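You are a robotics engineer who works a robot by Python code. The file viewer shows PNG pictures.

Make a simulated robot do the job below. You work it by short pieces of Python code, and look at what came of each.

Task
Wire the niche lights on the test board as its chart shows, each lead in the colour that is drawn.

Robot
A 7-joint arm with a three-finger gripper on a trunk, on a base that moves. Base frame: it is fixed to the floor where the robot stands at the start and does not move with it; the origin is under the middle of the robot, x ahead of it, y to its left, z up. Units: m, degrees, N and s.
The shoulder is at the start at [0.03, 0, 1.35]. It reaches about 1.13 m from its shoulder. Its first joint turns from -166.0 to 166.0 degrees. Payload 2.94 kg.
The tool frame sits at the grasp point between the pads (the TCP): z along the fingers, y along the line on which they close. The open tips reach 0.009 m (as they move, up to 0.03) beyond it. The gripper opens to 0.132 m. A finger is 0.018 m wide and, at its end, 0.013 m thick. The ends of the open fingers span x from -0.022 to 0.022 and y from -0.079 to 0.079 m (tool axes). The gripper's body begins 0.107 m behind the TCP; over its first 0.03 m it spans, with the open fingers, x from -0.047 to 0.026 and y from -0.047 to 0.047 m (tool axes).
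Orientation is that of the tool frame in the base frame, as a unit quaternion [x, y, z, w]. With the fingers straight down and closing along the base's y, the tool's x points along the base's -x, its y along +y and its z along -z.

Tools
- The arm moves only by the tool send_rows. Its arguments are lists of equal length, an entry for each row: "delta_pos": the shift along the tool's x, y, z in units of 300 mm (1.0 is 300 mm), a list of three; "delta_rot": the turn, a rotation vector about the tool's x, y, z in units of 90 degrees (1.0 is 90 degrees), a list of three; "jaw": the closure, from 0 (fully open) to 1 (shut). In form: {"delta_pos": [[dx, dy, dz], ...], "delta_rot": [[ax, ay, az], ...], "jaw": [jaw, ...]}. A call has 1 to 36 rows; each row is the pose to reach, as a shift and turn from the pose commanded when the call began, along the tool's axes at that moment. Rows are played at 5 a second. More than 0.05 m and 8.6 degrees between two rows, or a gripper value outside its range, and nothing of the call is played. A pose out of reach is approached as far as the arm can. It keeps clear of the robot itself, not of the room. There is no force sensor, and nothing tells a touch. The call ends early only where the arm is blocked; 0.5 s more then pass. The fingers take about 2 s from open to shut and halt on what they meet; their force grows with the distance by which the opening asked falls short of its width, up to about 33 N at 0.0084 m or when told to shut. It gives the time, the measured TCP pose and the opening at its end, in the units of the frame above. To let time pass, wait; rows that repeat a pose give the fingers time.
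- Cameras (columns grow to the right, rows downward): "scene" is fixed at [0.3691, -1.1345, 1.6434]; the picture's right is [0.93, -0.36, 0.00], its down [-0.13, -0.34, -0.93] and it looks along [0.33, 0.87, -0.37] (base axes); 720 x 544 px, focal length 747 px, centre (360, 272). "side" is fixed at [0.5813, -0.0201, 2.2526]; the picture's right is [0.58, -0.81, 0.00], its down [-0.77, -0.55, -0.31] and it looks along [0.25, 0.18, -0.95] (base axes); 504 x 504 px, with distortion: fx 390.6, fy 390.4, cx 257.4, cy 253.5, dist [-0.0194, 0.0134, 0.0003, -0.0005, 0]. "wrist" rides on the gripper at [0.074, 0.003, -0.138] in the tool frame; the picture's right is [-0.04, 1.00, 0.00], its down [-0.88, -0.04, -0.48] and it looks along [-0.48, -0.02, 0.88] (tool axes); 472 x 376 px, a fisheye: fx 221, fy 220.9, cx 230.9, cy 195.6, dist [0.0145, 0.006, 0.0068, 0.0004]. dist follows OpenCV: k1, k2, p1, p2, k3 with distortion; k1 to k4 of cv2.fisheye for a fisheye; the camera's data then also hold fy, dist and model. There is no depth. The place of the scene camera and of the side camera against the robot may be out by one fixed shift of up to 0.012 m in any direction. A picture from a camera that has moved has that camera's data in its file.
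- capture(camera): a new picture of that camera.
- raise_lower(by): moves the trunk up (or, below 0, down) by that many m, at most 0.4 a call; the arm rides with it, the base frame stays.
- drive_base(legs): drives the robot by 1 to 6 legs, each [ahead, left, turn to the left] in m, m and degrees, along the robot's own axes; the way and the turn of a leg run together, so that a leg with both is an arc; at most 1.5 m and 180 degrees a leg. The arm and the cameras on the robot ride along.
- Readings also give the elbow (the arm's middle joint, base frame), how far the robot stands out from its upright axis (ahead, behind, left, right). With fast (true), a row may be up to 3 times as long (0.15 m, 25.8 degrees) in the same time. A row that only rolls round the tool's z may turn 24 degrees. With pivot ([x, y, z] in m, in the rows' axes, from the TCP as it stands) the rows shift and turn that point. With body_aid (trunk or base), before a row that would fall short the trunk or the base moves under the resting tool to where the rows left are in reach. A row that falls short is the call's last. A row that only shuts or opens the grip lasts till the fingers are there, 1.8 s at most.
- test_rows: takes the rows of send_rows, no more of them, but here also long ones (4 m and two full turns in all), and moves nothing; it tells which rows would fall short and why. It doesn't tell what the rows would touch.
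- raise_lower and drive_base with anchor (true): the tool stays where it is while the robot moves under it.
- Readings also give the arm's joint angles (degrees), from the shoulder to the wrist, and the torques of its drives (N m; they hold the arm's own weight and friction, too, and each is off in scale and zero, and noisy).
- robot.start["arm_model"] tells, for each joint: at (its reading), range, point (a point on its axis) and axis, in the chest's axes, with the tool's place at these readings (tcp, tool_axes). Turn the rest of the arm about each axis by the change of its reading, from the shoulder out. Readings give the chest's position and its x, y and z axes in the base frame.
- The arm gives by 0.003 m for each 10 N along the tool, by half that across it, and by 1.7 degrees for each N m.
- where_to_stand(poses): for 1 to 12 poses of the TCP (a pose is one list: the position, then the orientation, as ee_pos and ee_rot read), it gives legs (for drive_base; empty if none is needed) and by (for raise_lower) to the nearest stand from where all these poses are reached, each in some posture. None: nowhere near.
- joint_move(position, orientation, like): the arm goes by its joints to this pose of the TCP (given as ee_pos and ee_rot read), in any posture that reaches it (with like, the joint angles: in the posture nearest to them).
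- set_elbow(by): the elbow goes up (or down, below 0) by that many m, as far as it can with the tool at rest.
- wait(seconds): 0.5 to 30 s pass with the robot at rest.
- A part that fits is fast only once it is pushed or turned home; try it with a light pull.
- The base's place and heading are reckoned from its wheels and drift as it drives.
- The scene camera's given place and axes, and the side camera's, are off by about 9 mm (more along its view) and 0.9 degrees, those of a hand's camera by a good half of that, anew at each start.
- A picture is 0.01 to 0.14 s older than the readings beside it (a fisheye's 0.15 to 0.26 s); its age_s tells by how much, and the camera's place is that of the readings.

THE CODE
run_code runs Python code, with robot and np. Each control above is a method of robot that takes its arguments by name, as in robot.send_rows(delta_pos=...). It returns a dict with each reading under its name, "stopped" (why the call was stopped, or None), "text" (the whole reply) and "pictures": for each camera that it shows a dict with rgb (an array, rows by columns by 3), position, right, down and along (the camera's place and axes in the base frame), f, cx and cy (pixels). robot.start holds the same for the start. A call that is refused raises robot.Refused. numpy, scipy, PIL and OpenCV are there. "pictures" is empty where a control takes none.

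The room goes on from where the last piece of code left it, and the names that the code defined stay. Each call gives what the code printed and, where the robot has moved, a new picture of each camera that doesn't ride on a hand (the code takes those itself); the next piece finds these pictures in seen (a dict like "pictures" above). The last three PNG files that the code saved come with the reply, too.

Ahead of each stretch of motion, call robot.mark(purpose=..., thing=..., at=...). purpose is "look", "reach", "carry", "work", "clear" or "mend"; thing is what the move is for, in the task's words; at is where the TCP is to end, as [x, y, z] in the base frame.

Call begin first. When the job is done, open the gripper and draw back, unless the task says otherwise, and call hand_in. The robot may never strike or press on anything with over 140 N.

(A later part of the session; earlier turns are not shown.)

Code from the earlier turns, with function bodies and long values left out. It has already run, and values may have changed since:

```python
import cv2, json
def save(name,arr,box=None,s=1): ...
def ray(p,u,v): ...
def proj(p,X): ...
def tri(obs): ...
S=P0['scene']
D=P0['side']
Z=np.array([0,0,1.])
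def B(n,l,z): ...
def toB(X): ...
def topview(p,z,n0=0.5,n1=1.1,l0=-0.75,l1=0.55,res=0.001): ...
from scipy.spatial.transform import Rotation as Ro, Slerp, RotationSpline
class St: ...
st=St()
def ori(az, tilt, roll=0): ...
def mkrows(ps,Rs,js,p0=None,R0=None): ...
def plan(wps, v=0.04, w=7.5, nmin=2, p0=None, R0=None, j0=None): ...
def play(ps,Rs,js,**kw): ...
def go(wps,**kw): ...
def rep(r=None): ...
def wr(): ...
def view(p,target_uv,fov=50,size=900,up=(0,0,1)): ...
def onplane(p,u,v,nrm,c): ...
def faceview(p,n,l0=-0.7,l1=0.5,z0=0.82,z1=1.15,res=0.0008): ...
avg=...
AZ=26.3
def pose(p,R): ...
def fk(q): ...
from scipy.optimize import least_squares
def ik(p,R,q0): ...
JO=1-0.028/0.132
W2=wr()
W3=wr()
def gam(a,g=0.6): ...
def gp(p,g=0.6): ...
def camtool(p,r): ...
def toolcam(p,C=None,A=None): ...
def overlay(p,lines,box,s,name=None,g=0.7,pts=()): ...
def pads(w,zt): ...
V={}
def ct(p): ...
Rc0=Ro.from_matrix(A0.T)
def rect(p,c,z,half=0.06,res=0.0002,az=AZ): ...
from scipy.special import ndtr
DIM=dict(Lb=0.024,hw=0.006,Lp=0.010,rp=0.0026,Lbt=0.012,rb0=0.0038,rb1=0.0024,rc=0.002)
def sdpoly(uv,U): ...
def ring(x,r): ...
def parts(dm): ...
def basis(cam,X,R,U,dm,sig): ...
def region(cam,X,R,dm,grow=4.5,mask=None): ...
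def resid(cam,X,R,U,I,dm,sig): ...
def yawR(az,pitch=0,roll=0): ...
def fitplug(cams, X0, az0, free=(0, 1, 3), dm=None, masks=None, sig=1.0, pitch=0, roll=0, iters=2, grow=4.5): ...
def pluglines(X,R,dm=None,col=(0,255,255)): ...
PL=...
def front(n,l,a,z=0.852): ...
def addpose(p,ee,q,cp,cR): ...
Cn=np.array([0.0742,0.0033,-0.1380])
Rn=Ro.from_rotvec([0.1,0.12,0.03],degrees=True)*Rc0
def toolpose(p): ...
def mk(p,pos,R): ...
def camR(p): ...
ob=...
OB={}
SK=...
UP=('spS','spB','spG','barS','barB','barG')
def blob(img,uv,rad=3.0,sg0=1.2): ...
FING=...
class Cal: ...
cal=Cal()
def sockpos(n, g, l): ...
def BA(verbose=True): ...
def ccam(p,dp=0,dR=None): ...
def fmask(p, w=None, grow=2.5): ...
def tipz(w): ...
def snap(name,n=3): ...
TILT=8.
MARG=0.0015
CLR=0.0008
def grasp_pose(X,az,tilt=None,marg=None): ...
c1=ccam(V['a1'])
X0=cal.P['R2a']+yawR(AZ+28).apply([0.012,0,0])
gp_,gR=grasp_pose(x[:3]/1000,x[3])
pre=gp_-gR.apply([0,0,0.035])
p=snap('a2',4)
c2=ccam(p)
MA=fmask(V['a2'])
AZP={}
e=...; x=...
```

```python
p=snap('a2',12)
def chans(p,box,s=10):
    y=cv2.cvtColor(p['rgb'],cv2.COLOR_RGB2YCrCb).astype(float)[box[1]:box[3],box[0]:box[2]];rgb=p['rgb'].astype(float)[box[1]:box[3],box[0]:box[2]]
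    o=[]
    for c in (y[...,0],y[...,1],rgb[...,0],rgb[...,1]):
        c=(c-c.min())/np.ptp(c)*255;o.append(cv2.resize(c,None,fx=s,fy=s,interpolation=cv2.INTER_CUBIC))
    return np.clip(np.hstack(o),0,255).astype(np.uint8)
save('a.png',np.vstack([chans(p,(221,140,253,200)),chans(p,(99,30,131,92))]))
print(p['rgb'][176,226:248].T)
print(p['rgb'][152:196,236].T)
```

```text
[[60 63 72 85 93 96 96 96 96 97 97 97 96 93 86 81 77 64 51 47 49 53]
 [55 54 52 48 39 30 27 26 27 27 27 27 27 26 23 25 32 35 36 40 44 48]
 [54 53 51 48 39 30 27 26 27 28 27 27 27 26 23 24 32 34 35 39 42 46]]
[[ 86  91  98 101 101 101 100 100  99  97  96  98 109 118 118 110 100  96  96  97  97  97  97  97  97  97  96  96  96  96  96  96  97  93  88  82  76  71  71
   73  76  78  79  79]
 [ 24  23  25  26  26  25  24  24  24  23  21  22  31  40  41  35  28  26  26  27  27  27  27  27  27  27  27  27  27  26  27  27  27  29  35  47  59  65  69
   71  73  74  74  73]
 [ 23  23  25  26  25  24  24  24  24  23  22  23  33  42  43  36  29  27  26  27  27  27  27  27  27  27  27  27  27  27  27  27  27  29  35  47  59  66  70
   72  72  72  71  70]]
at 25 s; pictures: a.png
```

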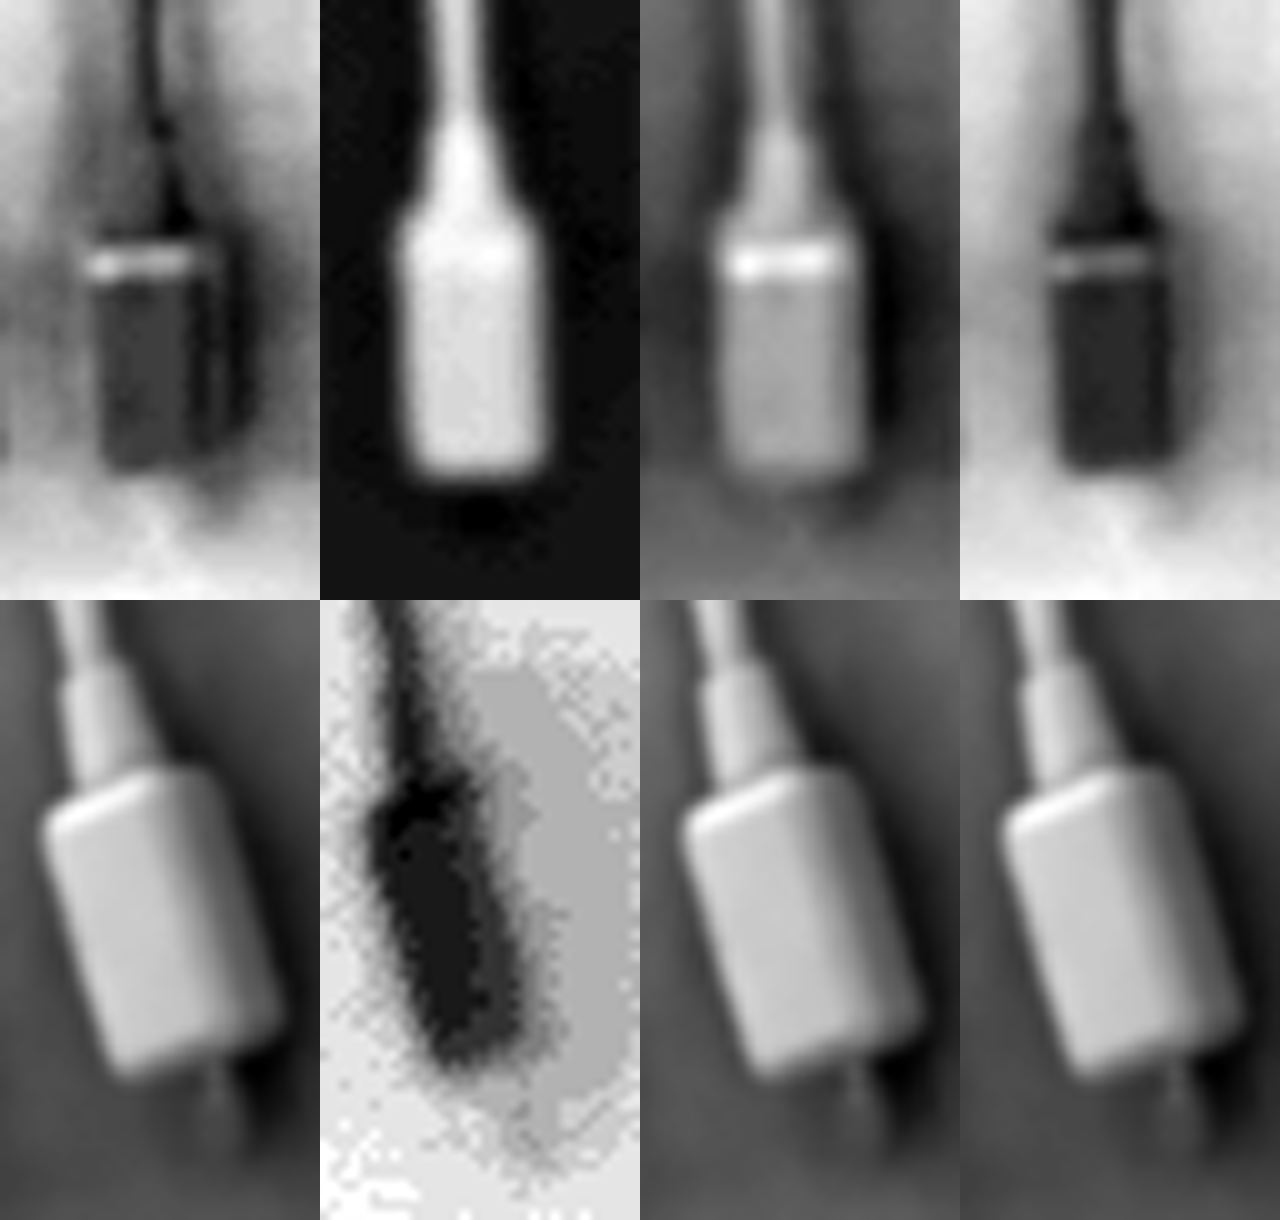

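```python
DIM.update(hw=0.0065,Lb=0.025,rr=0.002)
def feat(rgb,col):
    a=rgb.astype(float)
    return {'R':a[...,0]-a[...,1],'Y':(a[...,0]+a[...,1])/2-a[...,2],'W':a[...,2]}[col]
def basis(cam,X,R,U,dm,sig,col):
    pt=parts(dm); r=dm['rr']; c0=np.array([-dm['Lb']/2,0,0]); b=pt['box']; pt['box']=b-np.sign(b-c0)*r
    uv={k:proj(cam,R.apply(v)+X) for k,v in pt.items()}
    cl=R.inv().apply(np.array(cam['position'])-X)
    dist=np.linalg.norm(cl-c0) if cam.get('model')=='fisheye' else (X-cam['position'])@cam['along']; rp=r*cam['f']/dist
    sd={k:sdpoly(v,U) for k,v in uv.items()}; sd['box']=sd['box']+rp; c={k:ndtr(v/sig) for k,v in sd.items()}
    bt=np.maximum(c['boot'],c['cab'])
    if cl[0]<-dm['Lb']: body=c['box']*(1-bt)
    else: body=c['box']; bt=bt*(1-c['box'])
    pin=c['pin']*(1-c['box']) if cl[0]<0 else c['pin']
    if cl[0]>=0: body=body*(1-pin)
    k=2 if abs(cl[2])>=abs(cl[1]) else 1
    bb=b-np.sign(b-c0)*r*0.3; ub=proj(cam,R.apply(bb)+X)
    top=ndtr(sdpoly(ub[b[:,k]*np.sign(cl[k])>0],U)/(sig*1.3))
    cols=[body*top,body*(1-top),bt]
    bg=np.clip(1-body-bt,0,1); m=U.mean(0); s=np.ptp(U,axis=0).max()/2; du=(U-m)/s
    cols+=[bg,bg*du[:,0],bg*du[:,1],pin]
    if col=='W':
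        sdd=np.maximum(np.maximum(sd['box'],sd['boot']),sd['cab']); sh=np.exp(np.minimum(sdd,0)/(0.3*s))*bg
        end=ndtr(sdpoly(ub[(b[:,0]<-0.001) if cl[0]<-dm['Lb']/2 else (b[:,0]>-0.001)],U)/(sig*1.3))*(1-top)*body
        cols+=[sh*du[:,0],sh*du[:,1],end]
    return np.stack(cols,1)
def resid(cam,X,R,U,I,dm,sig,col):
    A=basis(cam,X,R,U,dm,sig,col);I=feat(I,col)
    Reg=np.zeros((1,A.shape[1]));Reg[0,[0,1]]=[1.5,-1.5] if col!='W' else [.7,-.7]
    co=np.linalg.solve(A.T@A+Reg.T@Reg+1e-3*np.eye(A.shape[1]),A.T@I); return np.r_[A@co-I,Reg@co]
def fitplug(cams,X0,az0,col,free=(0,1,3),dm=None,masks=None,sig=1.2,pitch=0,roll=0,iters=2,grow=3.5):
    dm=dict(dm or DIM); x=np.r_[np.array(X0)*1000,az0,pitch,roll,dm['Lb']*1000,dm['hw']*1000,sig];free=list(free)
    for it in range(iters):
        regs=[region(c,x[:3]/1000,yawR(*x[3:6]),dm,grow,None if masks is None else masks[i]) for i,c in enumerate(cams)]
        def f(d):
            y=x.copy();y[free]+=d;dd=dict(dm,Lb=y[6]/1000,hw=y[7]/1000)
            return np.concatenate([resid(c,y[:3]/1000,yawR(*y[3:6]),U,I,dd,abs(y[8])+1e-3,col) for c,(U,I) in zip(cams,regs)])
        def jac(d): return np.stack([(f(d+0.03*e)-f(d-0.03*e))/0.06 for e in np.eye(len(free))],1)
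        s=least_squares(f,np.zeros(len(free)),jac=jac,loss='soft_l1',f_scale=5,max_nfev=30,xtol=1e-4,ftol=1e-5); x[free]+=s.x
    return x,round(float(np.sqrt(np.mean(s.fun**2))),2)
BA(False)
for n in ('W2a','W2b','R2a','R1a','Y2b','Y2a'):
  for k in ('a2','a1'):
    a=AZ+PL[n][2];x,e=fitplug([cal.cams[k]],cal.P[n]+yawR(a).apply([0.012,0,0]),a,n[0],free=(0,1,3,6,7,8),masks=[MA]);print(n,k,x,e)
```

```text
W2a a2 [820.5342 162.7653 852.5024  63.4913   0.       0.      25.7038   6.3404   1.012 ] 8.78
W2a a1 [821.3175 162.6673 852.5024  61.8961   0.       0.      25.0948   5.659    0.9349] 6.58
W2b a2 [857.799  141.6119 852.5024  57.9462   0.       0.      26.2458   6.2276   1.0686] 9.66
W2b a1 [858.2817 141.1199 852.5024  56.3203   0.       0.      25.3133   5.7535   0.8698] 6.83
R2a a2 [806.3732 313.2331 852.5024  56.4988   0.       0.      23.3412   6.2383   1.4882] 2.32
R2a a1 [805.9695 313.135  852.5024  56.2036   0.       0.      22.1467   5.9173   1.4394] 3.1
R1a a2 [624.5504 383.3267 852.5024 -52.0685   0.       0.      22.5535   5.8585   1.5749] 4.29
R1a a1 [624.7263 382.3266 852.5024 -52.7672   0.       0.      23.6395   5.7194   1.3822] 3.19
Y2b a2 [689.4115 447.176  852.5024  15.9218   0.       0.      24.4788   5.9123   1.4393] 3.04
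Y2b a1 [688.0309 447.6062 852.5024  16.3735   0.       0.      23.0114   5.8456   1.4556] 2.99
Y2a a2 [677.8439 487.4663 852.5024  14.3945   0.       0.      23.887    5.8242   1.4453] 3.1
Y2a a1 [676.4966 488.4093 852.5024  15.2134   0.       0.      23.5002   5.8193   1.4589] 3.16
at 25 s; pictures: none, as the robot has not moved
```

```python
DIM.update(hw=0.006,Lb=0.024)
def refine_obs(views,skip=()):
    for k in views:
        for n in OB[k]:
            if n in SK or n in skip: continue
            a=AZP.get(n,AZ+PL[n][2]);c=cal.cams[k];X=onplane(c,*OB[k][n],Z,cal.zp)
            try: x,e=fitplug([c],X+yawR(a).apply([0.012,0,0]),a,n[0],free=(0,1,3),masks=[MA],sig=1.0 if n[0]=='W' else 1.45,iters=1)
            except Exception as ex: print(k,n,ex);continue
            uv=proj(c,x[:3]/1000-yawR(x[3]).apply([0.012,0,0]))
            if np.linalg.norm(uv-OB[k][n])<2.5: OB[k][n]=uv
            else: print('skip',k,n,uv-OB[k][n])
            if k=='a1' or n not in AZP: AZP[n]=x[3]
refine_obs(['a1','a2','a0','W3','W2'])
BA()
```

```text
hand [-3.2376 -3.8646  1.6523  0.2885 -0.1234  0.5336] [0.4287 0.3633 0.6586 0.0659 0.0868 0.1142]
S [ 8.671  10.7767 -4.5565  0.0197  0.4725 -0.6022] D [  1.2432   1.9315 -14.1011  -0.2679  -0.7289  -0.3668]
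zplug,board [ 852.9596   26.1817 1022.3992  900.1083 1010.4126] [0.9168 0.1464 0.8193 1.0027 0.9099]
[[ 0.3774 -0.0384  0.0686 -0.025  -0.1429  0.0146]
 [-0.4127  0.3623 -0.0889  0.2516  0.1168 -0.0205]
 [ 0.2968  0.4858  0.7283  0.033  -0.0554 -0.0359]
 [-0.0919 -0.0701 -0.3737 -0.1053 -0.0055  0.0025]
 [-0.1753 -1.2187 -0.1529  0.0448 -0.0039  0.0438]]
W2 0.12769558037889225
W3 0.1967043709031911
a0 0.1788566459570941
a1 0.37712402186954486
S 0.4969904989320662
D 0.2630390042467745
a2 0.14278801501019678
[[ 0.3956  0.6324 -0.4162 -0.1934  0.4705 -0.0771  0.3222  0.5388 -0.4225 -0.3261 -0.3425 -0.3461]
 [-0.502   0.2171 -1.2618  0.2546 -1.3181  1.1185  0.0265  1.4736 -0.1132  1.026   0.0224  0.5861]]
at 25 s; pictures: none, as the robot has not moved
```

```python
def camtool_pose(c):
    R=camR(c)*cal.Rc.inv(); return c['position']-R.apply(cal.C),R
def rel(p_now,R_now,p_des,R_des): return st.p+(p_des-p_now), (R_des*R_now.inv())*st.R
c=cal.cams['a2'];x,e=fitplug([c],cal.P['R2a']+yawR(56.5).apply([0.012,0,0]),56.5,'R',masks=[MA],sig=1.45);print(x,e)
Xp=x[:3]/1000;azp=x[3]
gp_,gR=grasp_pose(Xp,azp);pn_,Rn_=camtool_pose(c)
tp,tR=rel(pn_,Rn_,gp_+[0,0,0.0005],gR);print(gp_,tp)
r=go([(tp,tR,JO)],v=0.015,nmin=4);rep();p=snap('a3',6)
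c3=ccam(p);print(toolpose(p)[0]-gp_)
overlay(c3,pluglines(Xp,yawR(azp)),(170,120,310,240),8,'a.png')
```

```text
[806.0812 313.2004 852.9596  56.4823   0.       0.      24.       6.       1.45  ] 2.7
[0.7911 0.2905 0.8802] [0.7912 0.2894 0.8829]
t 26.6 pos [0.7909, 0.292, 0.8818] err mm [-0.3  2.6 -1.1] rot err [-0.24 -0.21 -0.19] w 0.0278 q [-25.8, 11.8, 51.2, 86.2, 10.2, 23.8, -39.7] chest [0.281, 0.0375, 1.2]
[0.0001 0.001  0.0021]
at 27 s; pictures: scene, side, a.png
```

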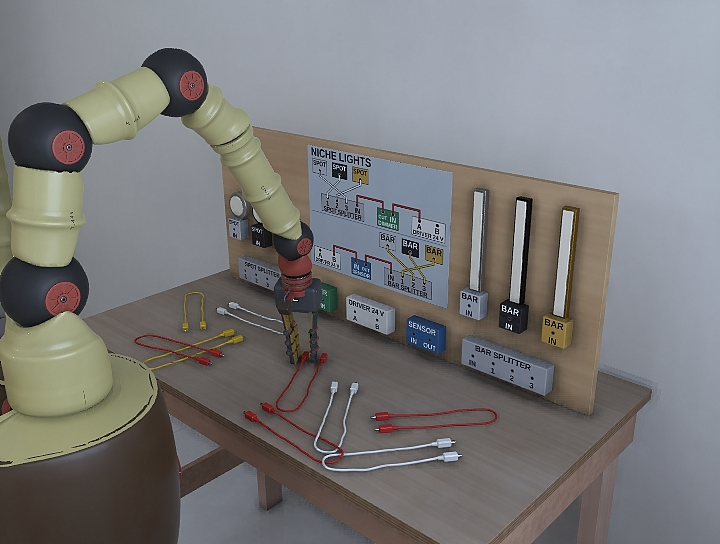

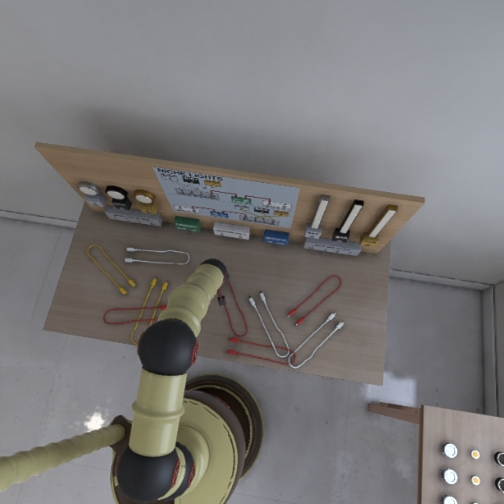

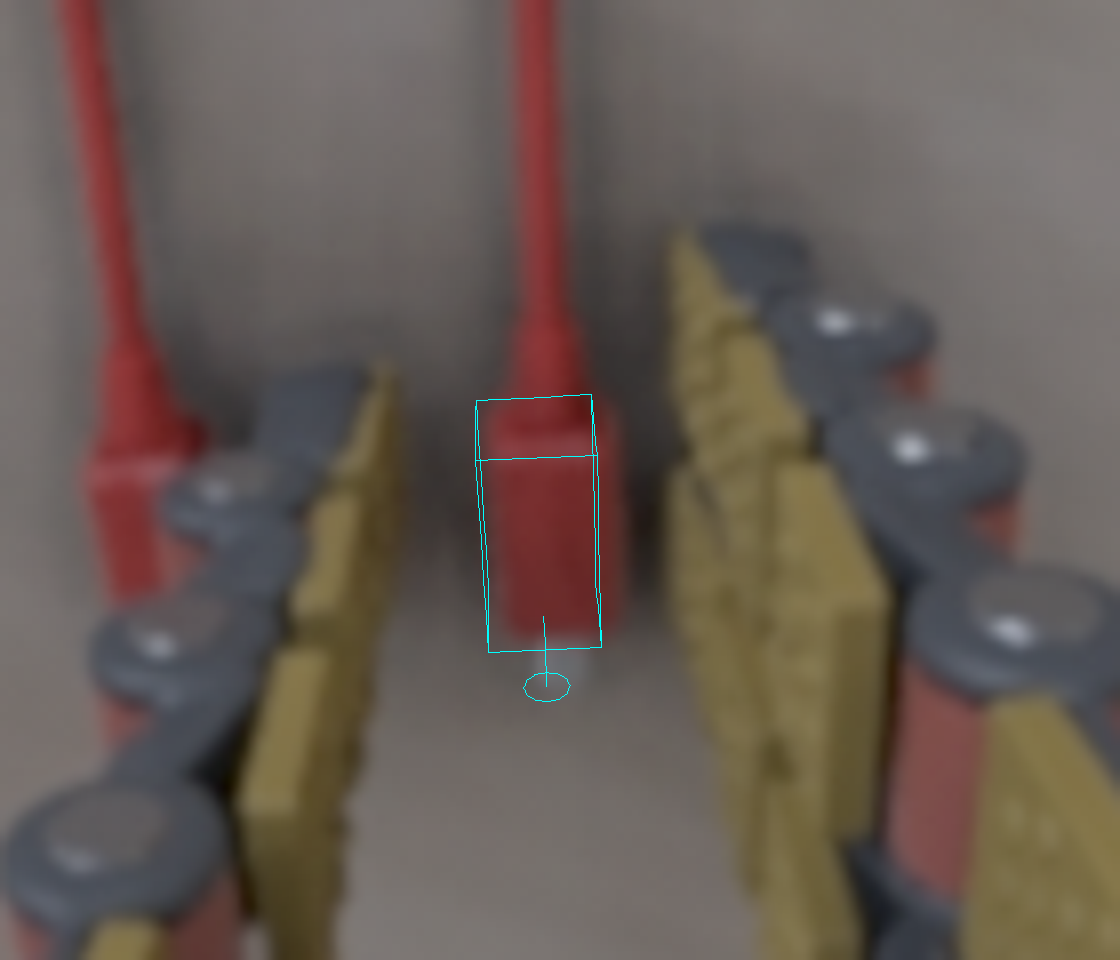

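```python
bodymask=np.zeros((376,472),np.uint8)
cv2.fillPoly(bodymask,[np.int32(np.array([(150,1128),(235,950),(410,945),(530,900),(880,890),(1020,880),(1090,835),(1240,915),(1330,1128)])/3)],1)
cv2.fillPoly(bodymask,[np.int32(np.array([(410,950),(500,720),(500,650),(620,640),(650,745),(600,790),(560,930)])/3)],1)
cv2.fillPoly(bodymask,[np.int32(np.array([(880,920),(795,790),(830,560),(950,570),(1090,850)])/3)],1)
uu,vv=np.meshgrid(np.arange(472),np.arange(376));bodymask=bodymask.astype(bool)|(np.hypot(uu-231,vv-195.6)>246)
def visible(uv,m,r=4):
    u,v=np.round(uv).astype(int)
    return r<=u<472-r and r<=v<376-r and not m[v-r:v+r+1,u-r:u+r+1].any()
def addview(k,plugs,socks,c=None):
    c=c or ccam(V[k]);m=fmask(V[k])|bodymask;OB[k]={}
    for n in plugs:
        if not visible(proj(c,cal.P[n]),m,3): continue
        a=AZP[n];x,e=fitplug([c],cal.P[n]+yawR(a).apply([0.012,0,0]),a,n[0],masks=[m],sig=1.0 if n[0]=='W' else 1.45)
        OB[k][n]=proj(c,x[:3]/1000-yawR(x[3]).apply([0.012,0,0]))
    for n in socks:
        uv=proj(c,cal.P[n])
        if visible(uv,m):
            rp=0.003*221/np.linalg.norm(cal.P[n]-c['position']);OB[k][n]=blob(V[k]['rgb'],blob(V[k]['rgb'],uv,rp+2.5,rp*0.7),rp+2,rp*0.7)
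    print({n:np.round(OB[k][n]-proj(c,cal.P[n]),1).tolist() for n in OB[k]})
addview('a3',['W2a','W2b','R2a','R1a','R1b','Y2a','Y2b','Y1a','Y1b'],['SENIN','SENOUT','B'])
def pnp(k,names=None,sp=2.,sr=0.4,c=None):
    c=c or ccam(V[k]);names=names or list(OB[k]);p0,R0=camtool_pose(c)
    def cam(x):
        R=Ro.from_rotvec(x[3:],degrees=True)*R0;return mk(c,p0+x[:3]/1000+R.apply(cal.C),R*cal.Rc)
    def f(x): return np.r_[((proj(cam(x),np.array([cal.P[n] for n in names]))-np.array([OB[k][n] for n in names]))/0.2).ravel(),x/np.r_[[sp]*3,[sr]*3]]
    s=least_squares(f,np.zeros(6),loss='soft_l1');print('pnp',s.x,np.sqrt(np.diag(np.linalg.inv(s.jac.T@s.jac))),np.sqrt(np.mean(s.fun[:-6]**2))*0.2);return cam(s.x)
c3=pnp('a3');print(camtool_pose(c3)[0]-gp_)
d=V['a3']['rgb'].astype(float)-V['a2']['rgb']
save('a.png',np.clip(128+d*3,0,255).astype(np.uint8),(150,130,350,320),5)
print(st.last['joint torques'])
```

```text
{'W2a': [2.3, -1.1], 'W2b': [2.1, -1.0], 'R2a': [1.8, -0.8], 'R1a': [0.6, 0.0], 'R1b': [0.3, -0.0], 'Y2a': [0.3, -0.3], 'Y2b': [0.5, -0.5], 'Y1a': [0.0, -0.3], 'Y1b': [-0.0, -0.4], 'SENIN': [0.9, -0.1], 'SENOUT': [0.7, -0.1], 'B': [1.1, -0.1]}
pnp [ 1.4675 -0.9232  0.6061  0.0439  0.0731  0.0838] [0.1212 0.1205 0.1222 0.0716 0.0528 0.0269] 0.1408020276307997
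[0.0016 0.0001 0.0027]
[0.32, -34.57, -31.36, -7.76, 0.24, -0.25, -0.01]
at 27 s; pictures: a.png
```

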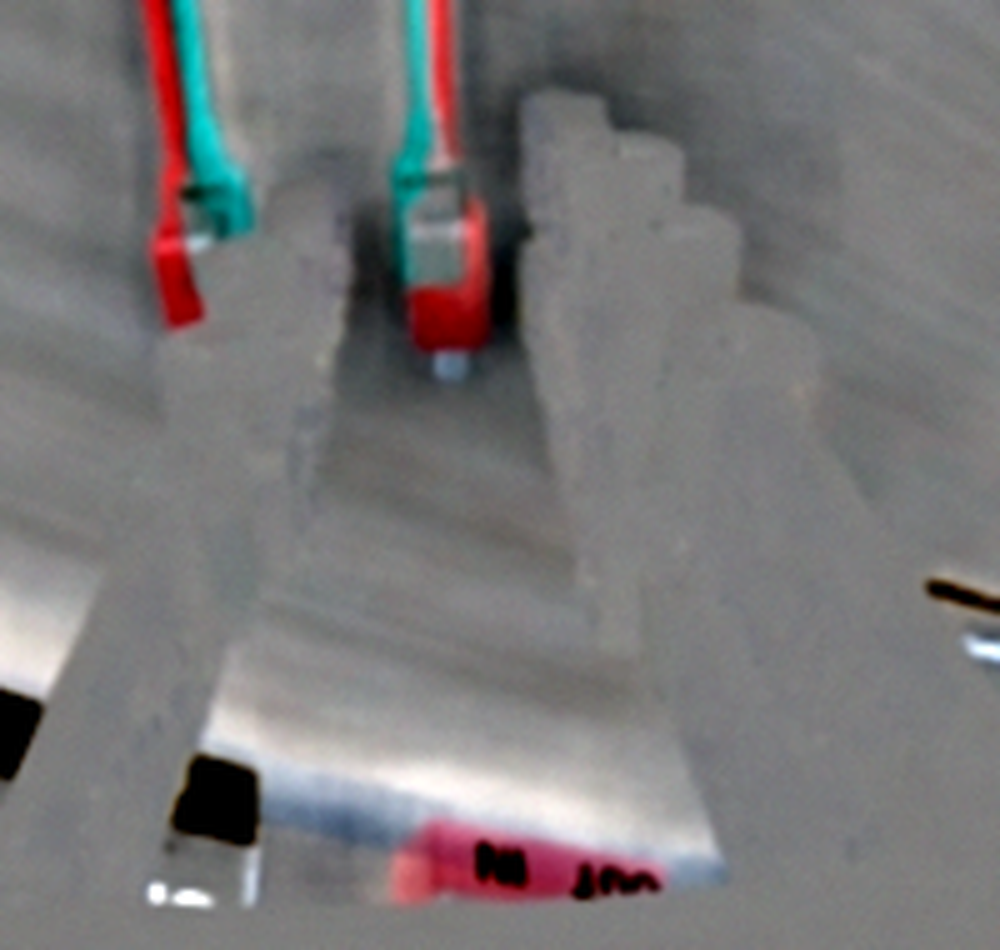

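```python
LOG=[]
def rep(r=None):
    r=r or st.last
    e=Ro.from_quat(r['ee_rot'])*st.R.inv();LOG.append((r['time'],st.p.copy(),st.R,r))
    print('t',r['time'],'pos',toB(r['ee_pos']),'err(n,l,z) mm',np.round(toB(np.array(r['ee_pos'])-st.p)*1000,1),'rot',np.round(toB(e.as_rotvec(degrees=True)),2),'w',r['gripper_width'],'q',r['joint angles'],'tq',r['joint torques'])
pn_,Rn_=camtool_pose(c3);tp,tR=rel(pn_,Rn_,gp_+[0,0,0.0003],gR)
r=play([tp,tp,tp],[tR]*3,[JO,JO,1.0]);rep();p=snap('a4',6)
addview('a4',['W2a','W2b','R1a','R1b','Y2a','Y2b','Y1a','Y1b'],['SENIN','SENOUT','B'])
c4=pnp('a4');print(camtool_pose(c4)[0]-gp_)
overlay(c4,pluglines(Xp,yawR(azp)),(190,130,290,230),11,'a.png')
```

```text
t 28.1 pos [ 0.837  -0.0894  0.8818] err(n,l,z) mm [0.9 1.1 1.2] rot [-0.16 -0.09 -0.21] w 0.0128 q [-25.8, 11.8, 51.3, 86.3, 10.4, 23.7, -39.9] tq [0.86, -33.28, -30.36, -7.48, 0.01, -0.29, -0.01]
{'W2a': [-0.2, -0.4], 'W2b': [-0.3, -0.2], 'R1a': [1.4, 0.6], 'R1b': [1.7, 0.4], 'Y2a': [0.7, 0.6], 'Y2b': [0.8, 0.5], 'Y1a': [0.6, 0.6], 'Y1b': [0.7, 0.3], 'SENIN': [-0.2, 0.7], 'SENOUT': [-0.3, 0.7], 'B': [0.0, 0.9]}
pnp [ 0.7141 -0.3037 -1.2913  0.0559 -0.0334  0.0291] [0.1304 0.1275 0.1242 0.074  0.0508 0.0252] 0.11979553710741626
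[-0.0003 -0.0001 -0.0005]
at 28 s; pictures: scene, side, a.png
```

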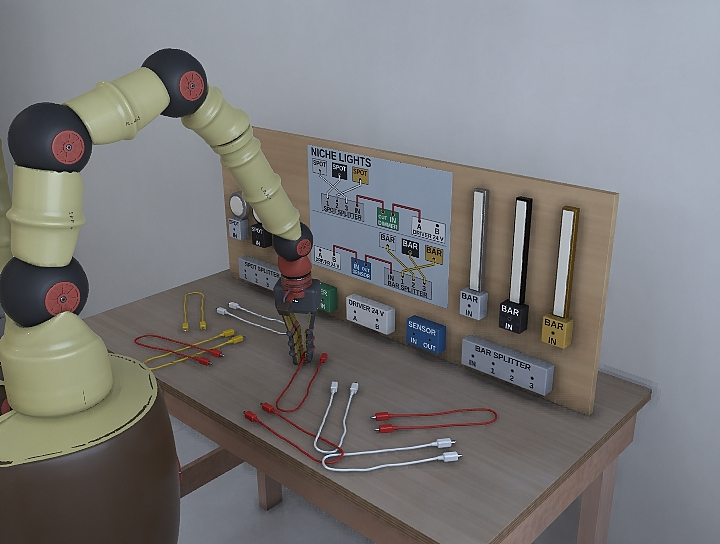

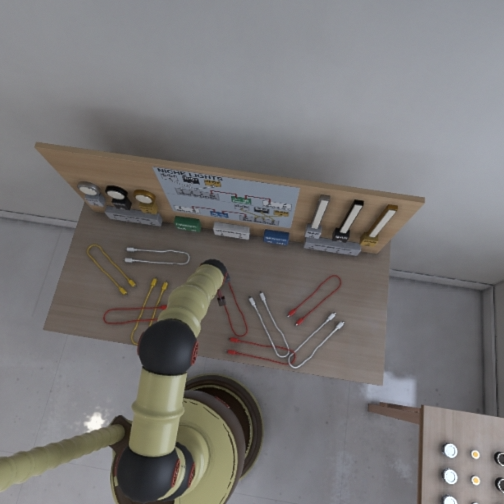

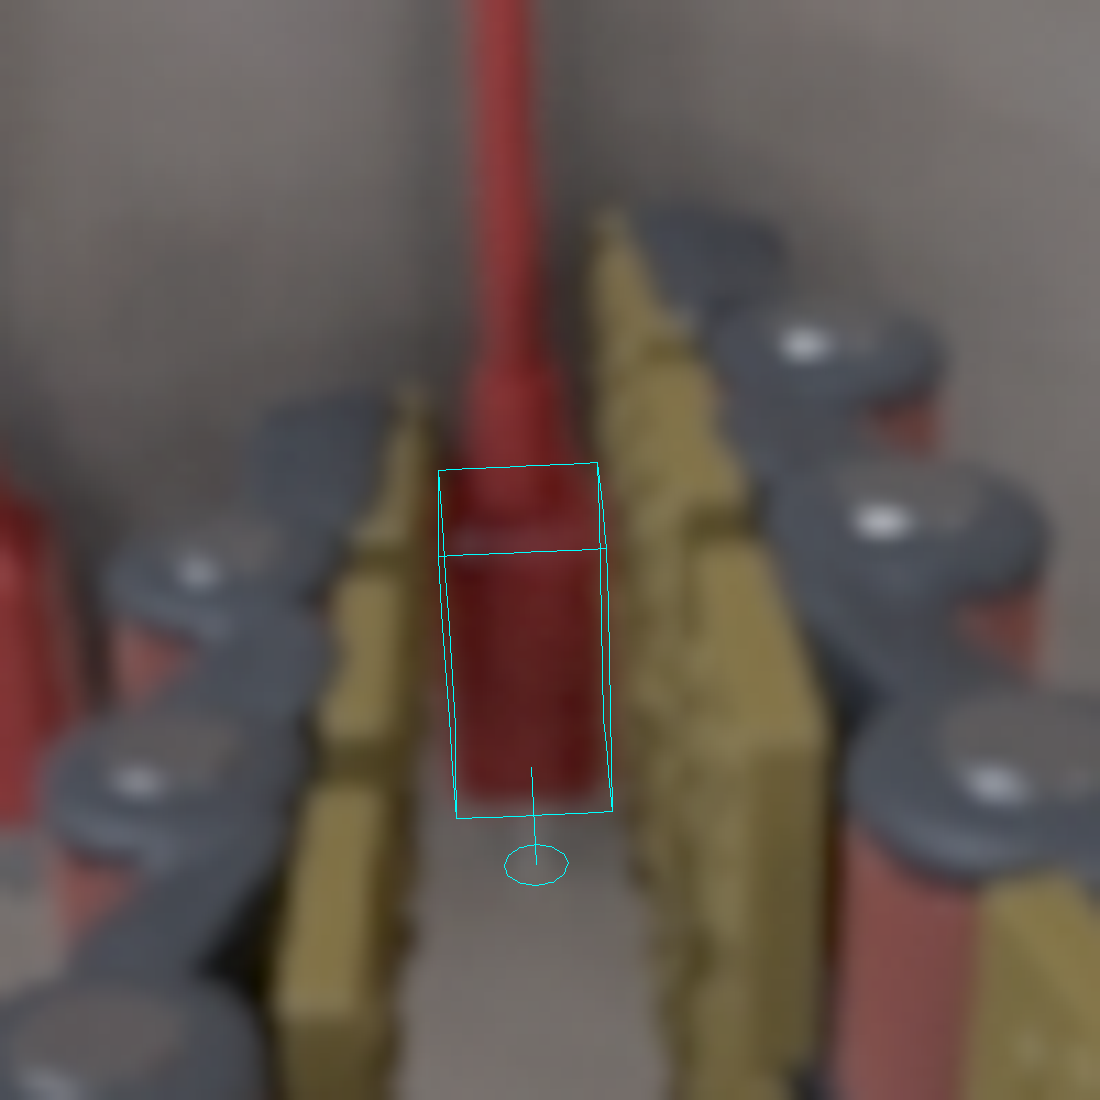

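```python
def tcam(p): return mk(p,cal.C,cal.Rc)
pn_,Rn_=camtool_pose(c4)
hand=St();hand.X=Rn_.inv().apply(Xp-pn_);hand.R=Rn_.inv()*yawR(azp);print(hand.X,hand.R.as_euler('xyz',degrees=True))
def ins_pose(sock,gap,dl=0,dz=0):
    # gap: from the plug body's front to the module's face
    Rp=yawR(cal.g[0]);X=cal.P[sock]+Rp.apply([-gap,dl,dz]);R=Rp*hand.R.inv();return X-R.apply(hand.X),R
off=st.p-pn_;print(off)
tp,tR=ins_pose('DIMIN',0.020);tR=(st.R*Rn_.inv())*tR;tp=tp+off
mid=st.p+B(0.012,0.008,0.035)
robot.mark(purpose='carry',thing='red lead',at=ins_pose('DIMIN',0)[0].tolist())
pl=plan([(mid,st.R,1.),(tp+B(-0.035,-0.01,0.004),tR,1.),(tp,tR,1.)],v=0.03)
print(robot.test_rows(**mkrows(*pl))['text'])
r=play(*pl);rep();p=snap('a5',6)
c5=ccam(p);pn_,Rn_=camtool_pose(c5)
overlay(c5,pluglines(pn_+Rn_.apply(hand.X),Rn_*hand.R),(190,130,290,230),11,'a.png',pts=[(cal.P[n],(255,255,0)) for n in SK]);save('b.png',p['rgb'],None,3)
```

```text
[-0.0234 -0.0001  0.0304] [-179.9979   -8.2173  179.9339]
[-0.0011 -0.0011  0.0008]
every row is in reach
t 30.6 pos [0.9747 0.0356 0.927 ] err(n,l,z) mm [ 1.   2.7 -0.7] rot [ 0.05 -0.06  0.16] w 0.0128 q [-38.4, 28.1, 38.0, 67.3, -2.3, 38.4, 13.5] tq [0.38, -45.12, -35.75, -10.57, -0.08, -0.35, -0.01]
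at 31 s; pictures: scene, side, a.png, b.png
```

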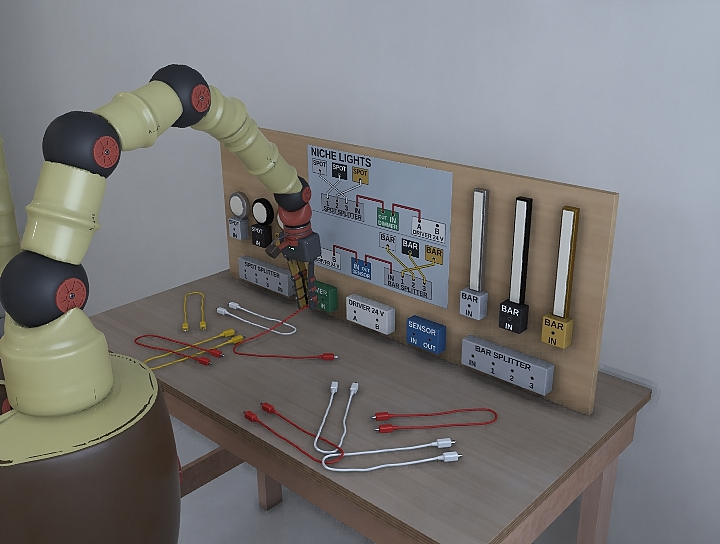

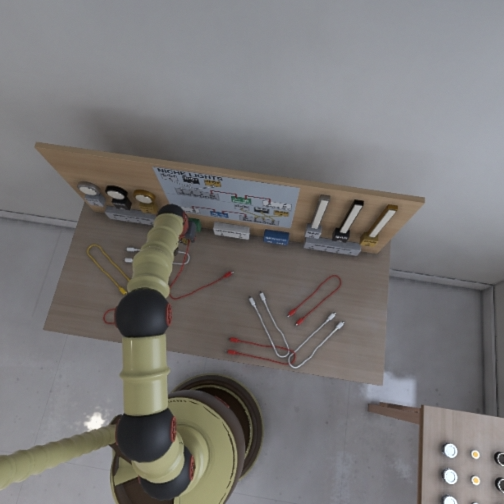

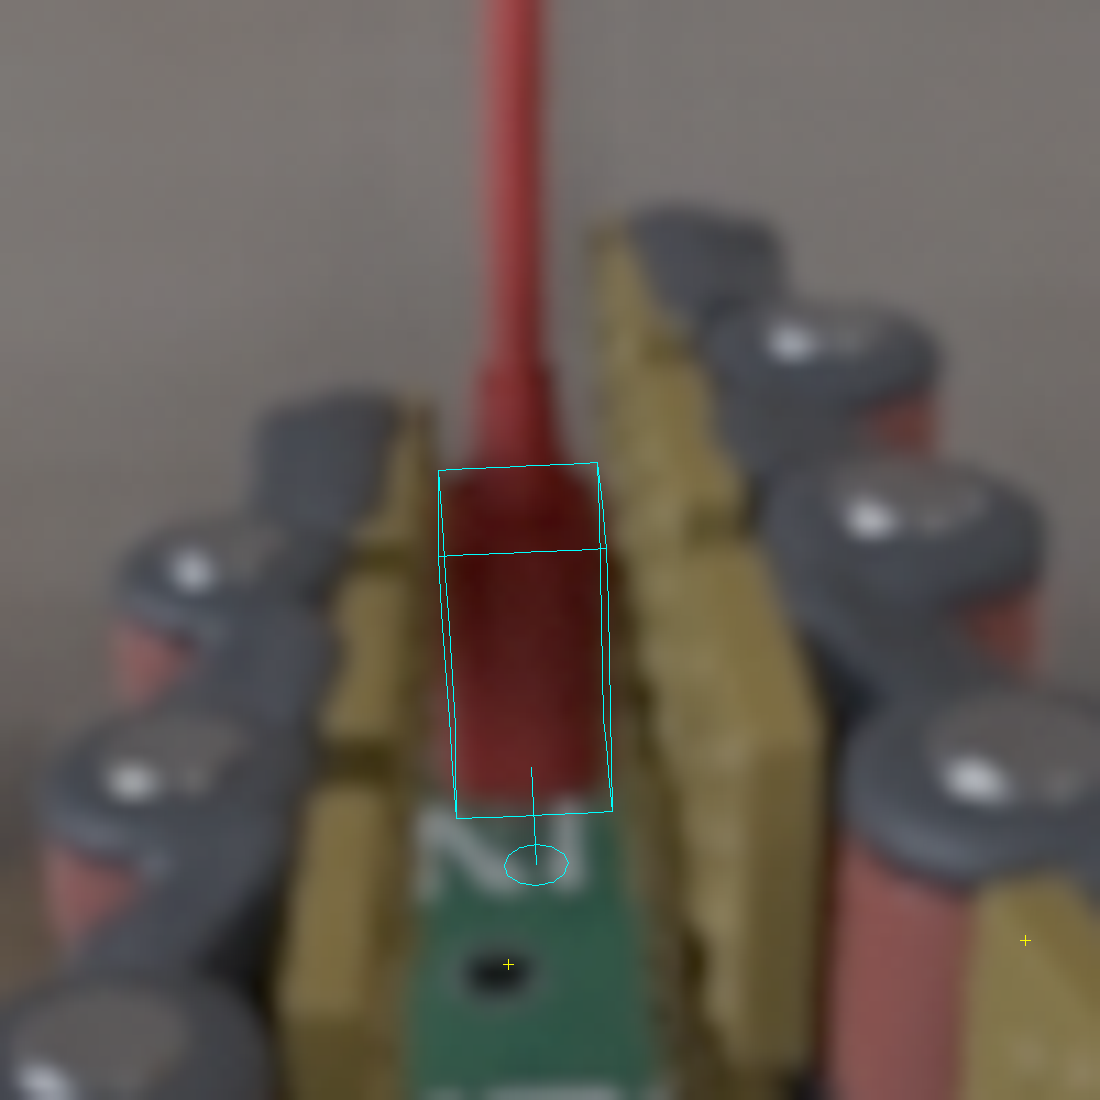

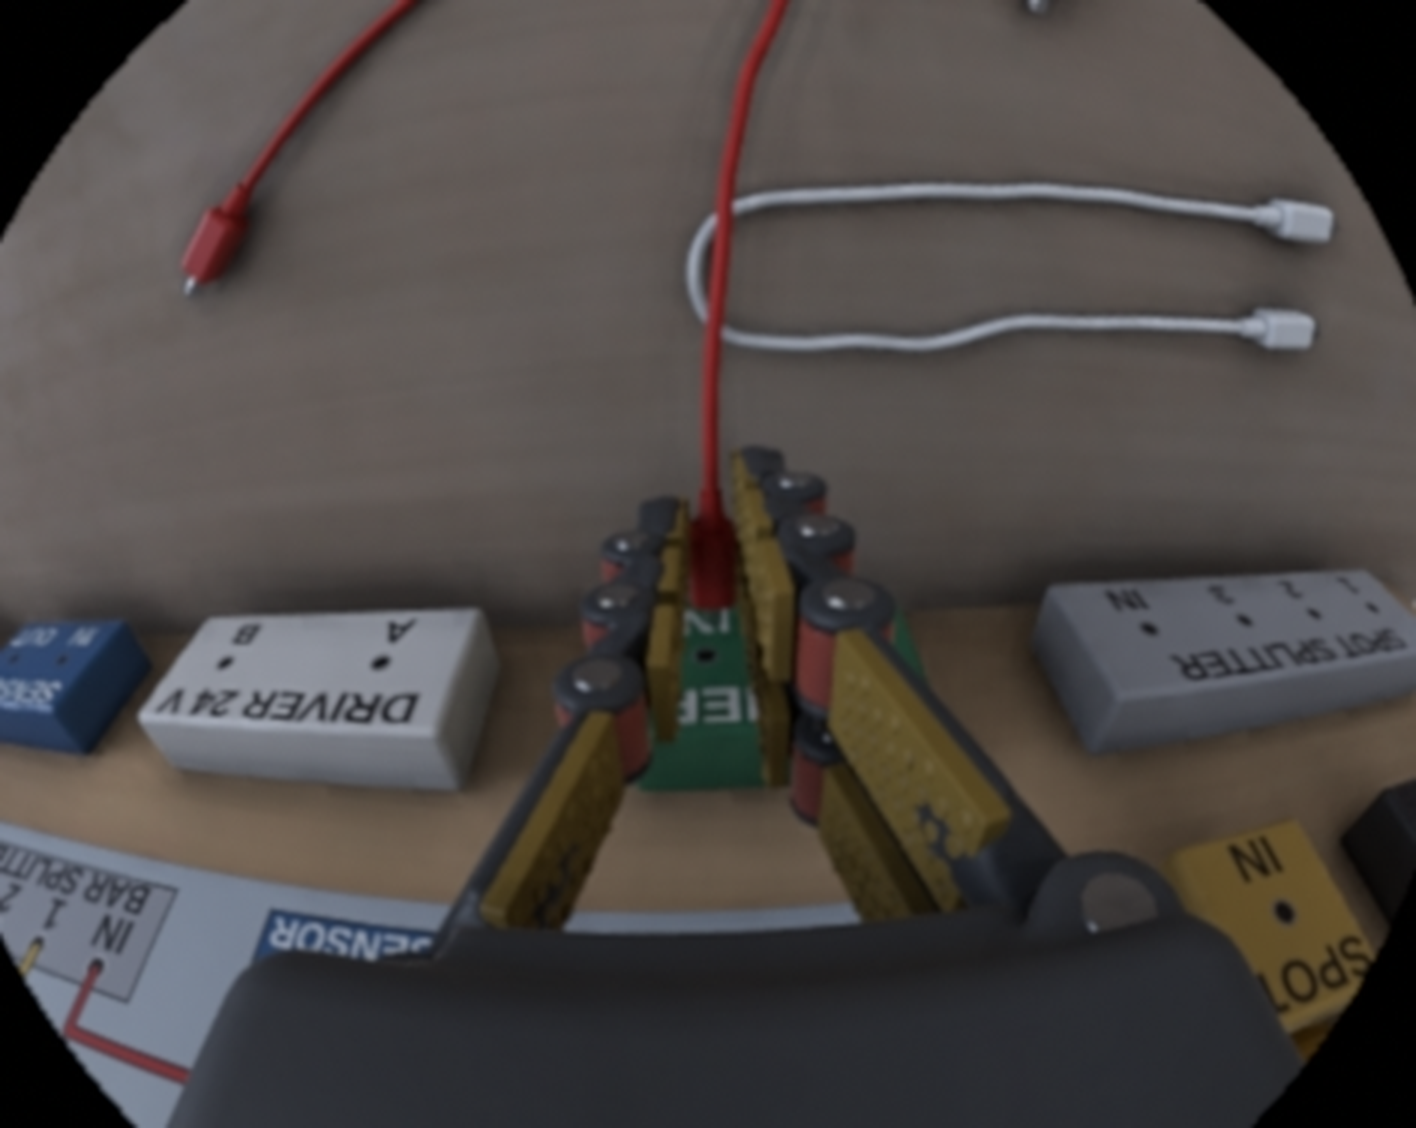

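```python
addview('a5',['W1a','W1b'],['A','B','SSIN','SS3','SS2','SS1','spG','SENIN','SENOUT'])
OB['a5']['DIMIN']=blob(V['a5']['rgb'],np.array([190+497/11-.5,130+975/11-.5]),4.5,2)
BA()
c5=cal.cams['a5'];pn_,Rn_=camtool_pose(c5);print('plug - socket',toB(pn_+Rn_.apply(hand.X)-cal.P['DIMIN'])*1000)
print({n:np.round(OB['a5'][n]-proj(c5,cal.P[n]),2).tolist() for n in OB['a5']})
print({n:np.round(OB['a1'][n]-proj(cal.cams['a1'],cal.P[n]),2).tolist() for n in OB['a1']})
print({n:round(toB(cal.P[n])[1],4) for n in SK})
overlay(c5,[],(0,170,472,330),3,'a.png',pts=[(OBX,(255,255,0)) for OBX in [cal.P[n] for n in SK]])
Sn=np.mean([robot.capture(camera='scene')['pictures']['scene']['rgb'].astype(float) for _ in range(4)],0).astype(np.uint8)
cs=dict(cal.cams['S']);cs['rgb']=Sn
overlay(cs,pluglines(pn_+Rn_.apply(hand.X),Rn_*hand.R),(285,275,345,325),18,'b.png',g=1,pts=[(cal.P[n],(255,255,0)) for n in SK])
```

```text
{'W1a': [0.8, 1.3], 'W1b': [1.2, 1.1], 'A': [0.1, 0.5], 'B': [-0.9, 0.4], 'SSIN': [2.3, 0.9], 'SS3': [2.2, 0.8], 'SS2': [-3.7, 0.3], 'SS1': [1.7, 0.8], 'spG': [3.5, 1.3], 'SENIN': [-0.8, 0.3], 'SENOUT': [-0.7, 0.2]}
hand [-3.0381 -3.846   1.5194  0.3016 -0.1583  0.5564] [0.4023 0.3456 0.6724 0.0529 0.0718 0.1053]
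S [ 8.9774 12.039  -9.5073  0.1462  0.3529 -0.5347] D [  0.7629   0.0587 -15.1109  -0.1664  -0.7321  -0.4054]
zplug,board [ 853.5361   26.136  1021.1891  901.3873 1011.5706] [0.8127 0.1214 0.5715 0.8292 0.7719]
[[ 0.4005  0.0111  0.0808 -0.0145 -0.1487  0.0001]
 [-0.4813  0.3343 -0.1146  0.2789  0.1442 -0.022 ]
 [ 0.1259  0.573   0.7947  0.0584 -0.0203 -0.0495]
 [-0.3163  0.1659 -0.208  -0.093   0.013  -0.0222]
 [-0.5537 -0.8591  0.1988  0.0449 -0.0199  0.0246]
 [ 0.9778 -0.4639  1.0478  0.0141  0.0209  0.0401]
 [ 0.2494  0.1423 -0.7632  0.0077 -0.0513 -0.0081]
 [-0.1826 -0.1277 -0.8269 -0.0469  0.005   0.0444]]
W2 0.1468213614106777
W3 0.1960950855004888
a0 0.18974482516317867
a1 0.34531579369480714
S 0.6010840904440505
D 0.25793352308705625
a2 0.1295013591327925
a3 0.09022007660170944
a4 0.08532857940575841
a5 0.38202417056716553
[[ 0.5587  0.7965 -0.4621 -0.2322  0.4352 -0.1038  0.398   0.6189 -0.3894 -0.2873 -0.3013 -0.2997]
 [-0.4431  0.2417 -1.2168  0.2693 -1.3166  1.0919  0.0675  1.4854 -0.0588  1.0515  0.0353  0.5719]]
plug - socket [-19.8962   3.3134  -2.1637]
{'W1a': [-0.08, 0.15], 'W1b': [0.02, 0.09], 'A': [0.06, -0.07], 'B': [-0.05, -0.01], 'SSIN': [0.11, 0.14], 'SS3': [0.13, 0.1], 'SS2': [-1.63, -0.76], 'SS1': [0.24, 0.08], 'spG': [0.19, 0.19], 'SENIN': [-0.01, 0.02], 'SENOUT': [0.03, -0.01], 'DIMIN': [-0.13, -0.04]}
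{'W3a': [-0.18, 0.18], 'R4b': [0.2, -0.14], 'R4a': [-0.0, -0.03], 'W2b': [-0.23, 0.3], 'W2a': [-0.04, 0.48], 'R2a': [-0.06, 0.04], 'R3a': [0.13, -0.03], 'R1b': [-0.23, 0.06], 'R1a': [-0.28, -0.05], 'Y2b': [0.17, -0.02], 'Y2a': [0.23, -0.02], 'Y1a': [0.16, -0.21], 'Y1b': [0.1, -0.32], 'W1b': [-0.06, 0.29], 'W1a': [-0.04, 0.05], 'BS3': [0.02, -0.14], 'BS2': [0.08, -0.14], 'BS1': [0.07, -0.08], 'BSIN': [0.02, -0.03], 'SENOUT': [-0.21, -0.06], 'SENIN': [-0.12, -0.06], 'DIMIN': [0.01, -0.12], 'barS': [0.05, 0.01], 'SS1': [0.04, -0.09], 'SS2': [0.13, 2.19]}
{'SS1': np.float64(0.3296), 'SS2': np.float64(0.2726), 'SS3': np.float64(0.2394), 'SSIN': np.float64(0.1894), 'DIMOUT': np.float64(0.0777), 'DIMIN': np.float64(0.0323), 'A': np.float64(-0.0761), 'B': np.float64(-0.146), 'SENIN': np.float64(-0.254), 'SENOUT': np.float64(-0.298), 'BSIN': np.float64(-0.4113), 'BS1': np.float64(-0.4611), 'BS2': np.float64(-0.5061), 'BS3': np.float64(-0.5512), 'spS': np.float64(0.3637), 'spB': np.float64(0.2716), 'spG': np.float64(0.1746), 'barS': np.float64(-0.396), 'barB': np.float64(-0.49), 'barG': np.float64(-0.5861)}
at 31 s; pictures: a.png, b.png
```

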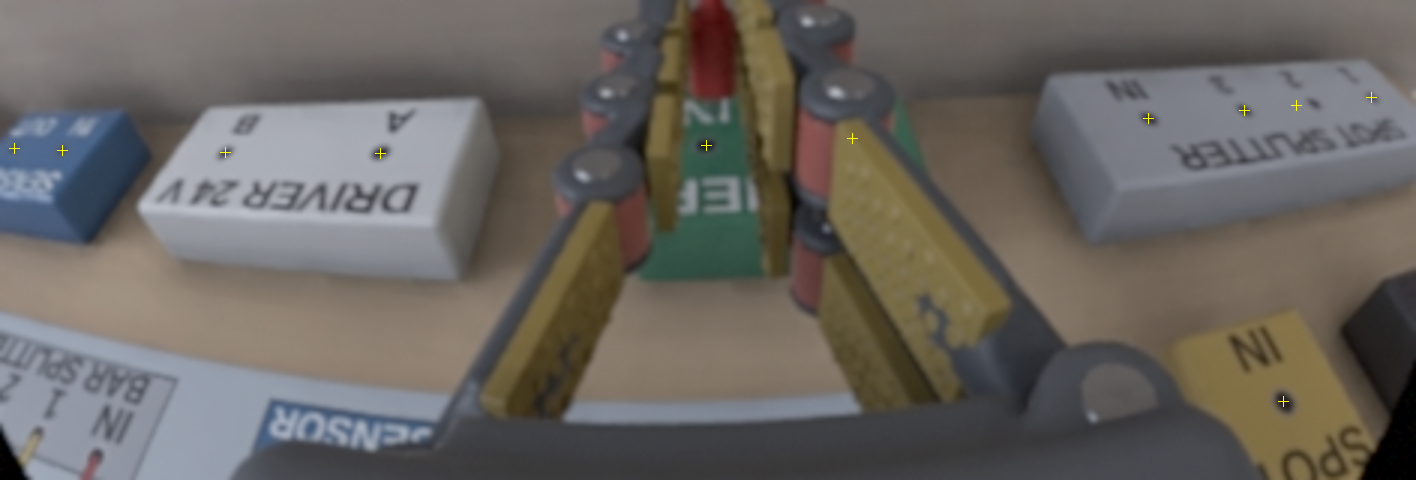

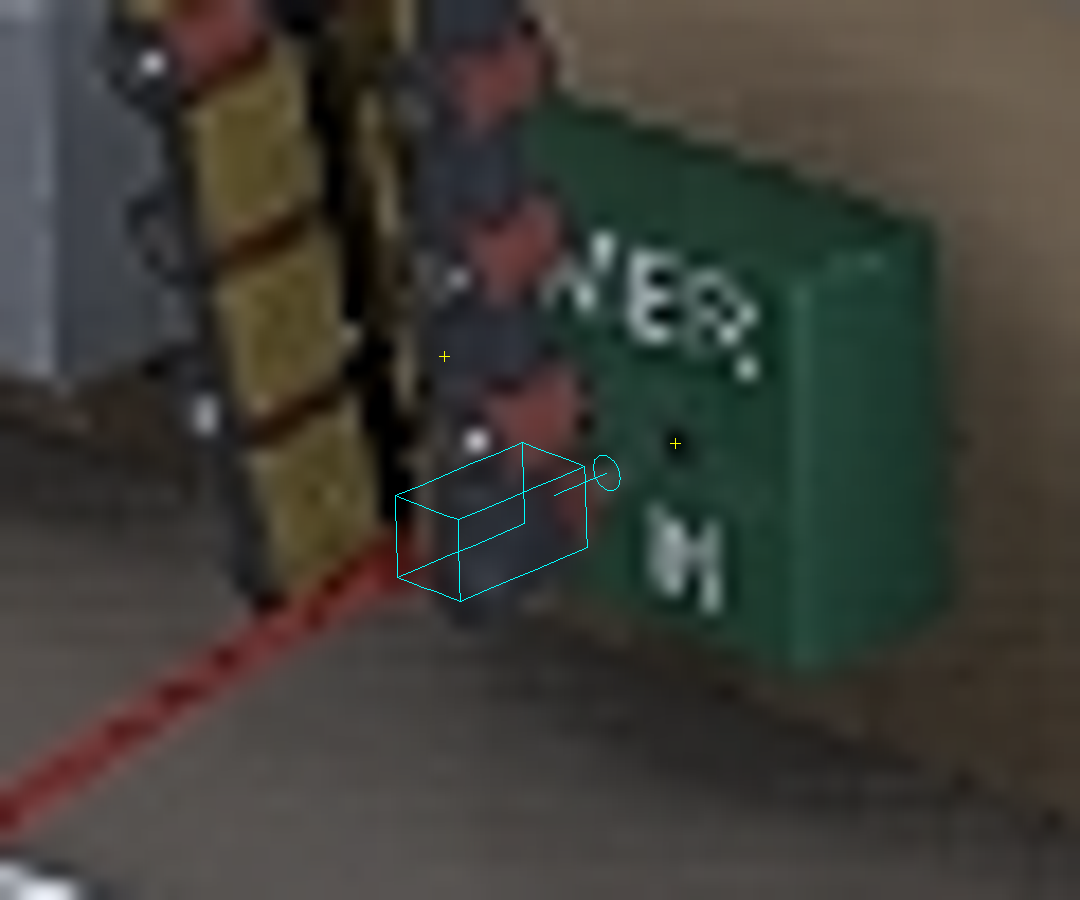

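```python
OB['a5']['SS2']=blob(V['a5']['rgb'],np.array([1314/3-.5,613/3-.5]),3,1.3);del OB['a1']['SS2']
OB['S']['SS2']=np.array([512,549])/2-.5
BA()
pn_,Rn_=camtool_pose(cal.cams['a4']);Xp=cal.P['R2a']+yawR(azp).apply([0.012,0,0])
hand.X=Rn_.inv().apply(Xp-pn_);hand.R=Rn_.inv()*yawR(azp);print(hand.X)
m=fmask(V['a5'],grow=0.5)
def inhand_fit(p,col,free=(0,1,3)):
    # fit in the plug's own nominal frame
    T=hand.R.inv();c=mk(p,T.apply(cal.C-hand.X),T*cal.Rc)
    return fitplug([c],np.zeros(3),0,col,free=free,masks=[fmask(p,grow=0.0)],sig=1.0 if col=='W' else 1.45,grow=2.5)
print(inhand_fit(V['a4'],'R'),inhand_fit(V['a5'],'R'))
c5=cal.cams['a5'];pn_,Rn_=camtool_pose(c5);print('plug - socket',toB(pn_+Rn_.apply(hand.X)-cal.P['DIMIN'])*1000)
```

```text
hand [-3.032  -3.8231  1.5308  0.3058 -0.1618  0.5639] [0.4016 0.3463 0.6718 0.053  0.0715 0.1059]
S [  9.7447  11.9245 -10.7155   0.1814   0.3447  -0.5037] D [  1.1351   0.2783 -15.0171  -0.1732  -0.7155  -0.4107]
zplug,board [ 853.5118   26.1267 1021.0786  901.4695 1011.5132] [0.8135 0.1211 0.566  0.8299 0.7716]
[[ 0.4058  0.0167  0.0708 -0.0124 -0.1565  0.0007]
 [-0.4742  0.332  -0.1167  0.2812  0.1397 -0.0209]
 [ 0.1262  0.5829  0.7776  0.0619 -0.0163 -0.0475]
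 [-0.329   0.0952 -0.1841 -0.0666  0.0109 -0.0209]
 [-0.5585 -0.8265  0.2093  0.0463 -0.0195  0.025 ]
 [ 0.9739 -0.4305  1.0607  0.0155  0.0194  0.0402]
 [ 0.2452  0.1759 -0.7498  0.0093 -0.0532 -0.008 ]
 [-0.1744 -0.1313 -0.8967 -0.078   0.0109  0.0373]]
W2 0.14309059084153372
W3 0.19683940681839018
a0 0.1906041124680044
a1 0.15883128549658057
S 0.5153419712158899
D 0.25402571371169363
a2 0.1304553127924745
a3 0.09020767737449557
a4 0.08662533195624919
a5 0.08014467096535881
[[ 0.5543  0.7956 -0.4606 -0.2285  0.4398 -0.0974  0.3943  0.6183 -0.3937 -0.2887 -0.3014 -0.2971]
 [-0.4342  0.2493 -1.2259  0.2622 -1.323   1.0867  0.068   1.4859 -0.0625  1.0487  0.0327  0.5697]]
[-0.0232 -0.0003  0.0304]
(array([-0.2142, -0.1108,  0.    , -0.6047,  0.    ,  0.    , 24.    ,  6.    ,  1.45  ]), 4.19) (array([ 0.2742, -0.8279,  0.    , -1.4481,  0.    ,  0.    , 24.    ,  6.    ,  1.45  ]), 6.36)
plug - socket [-20.0226   3.1796  -2.3003]
at 31 s; pictures: none, as the robot has not moved
```

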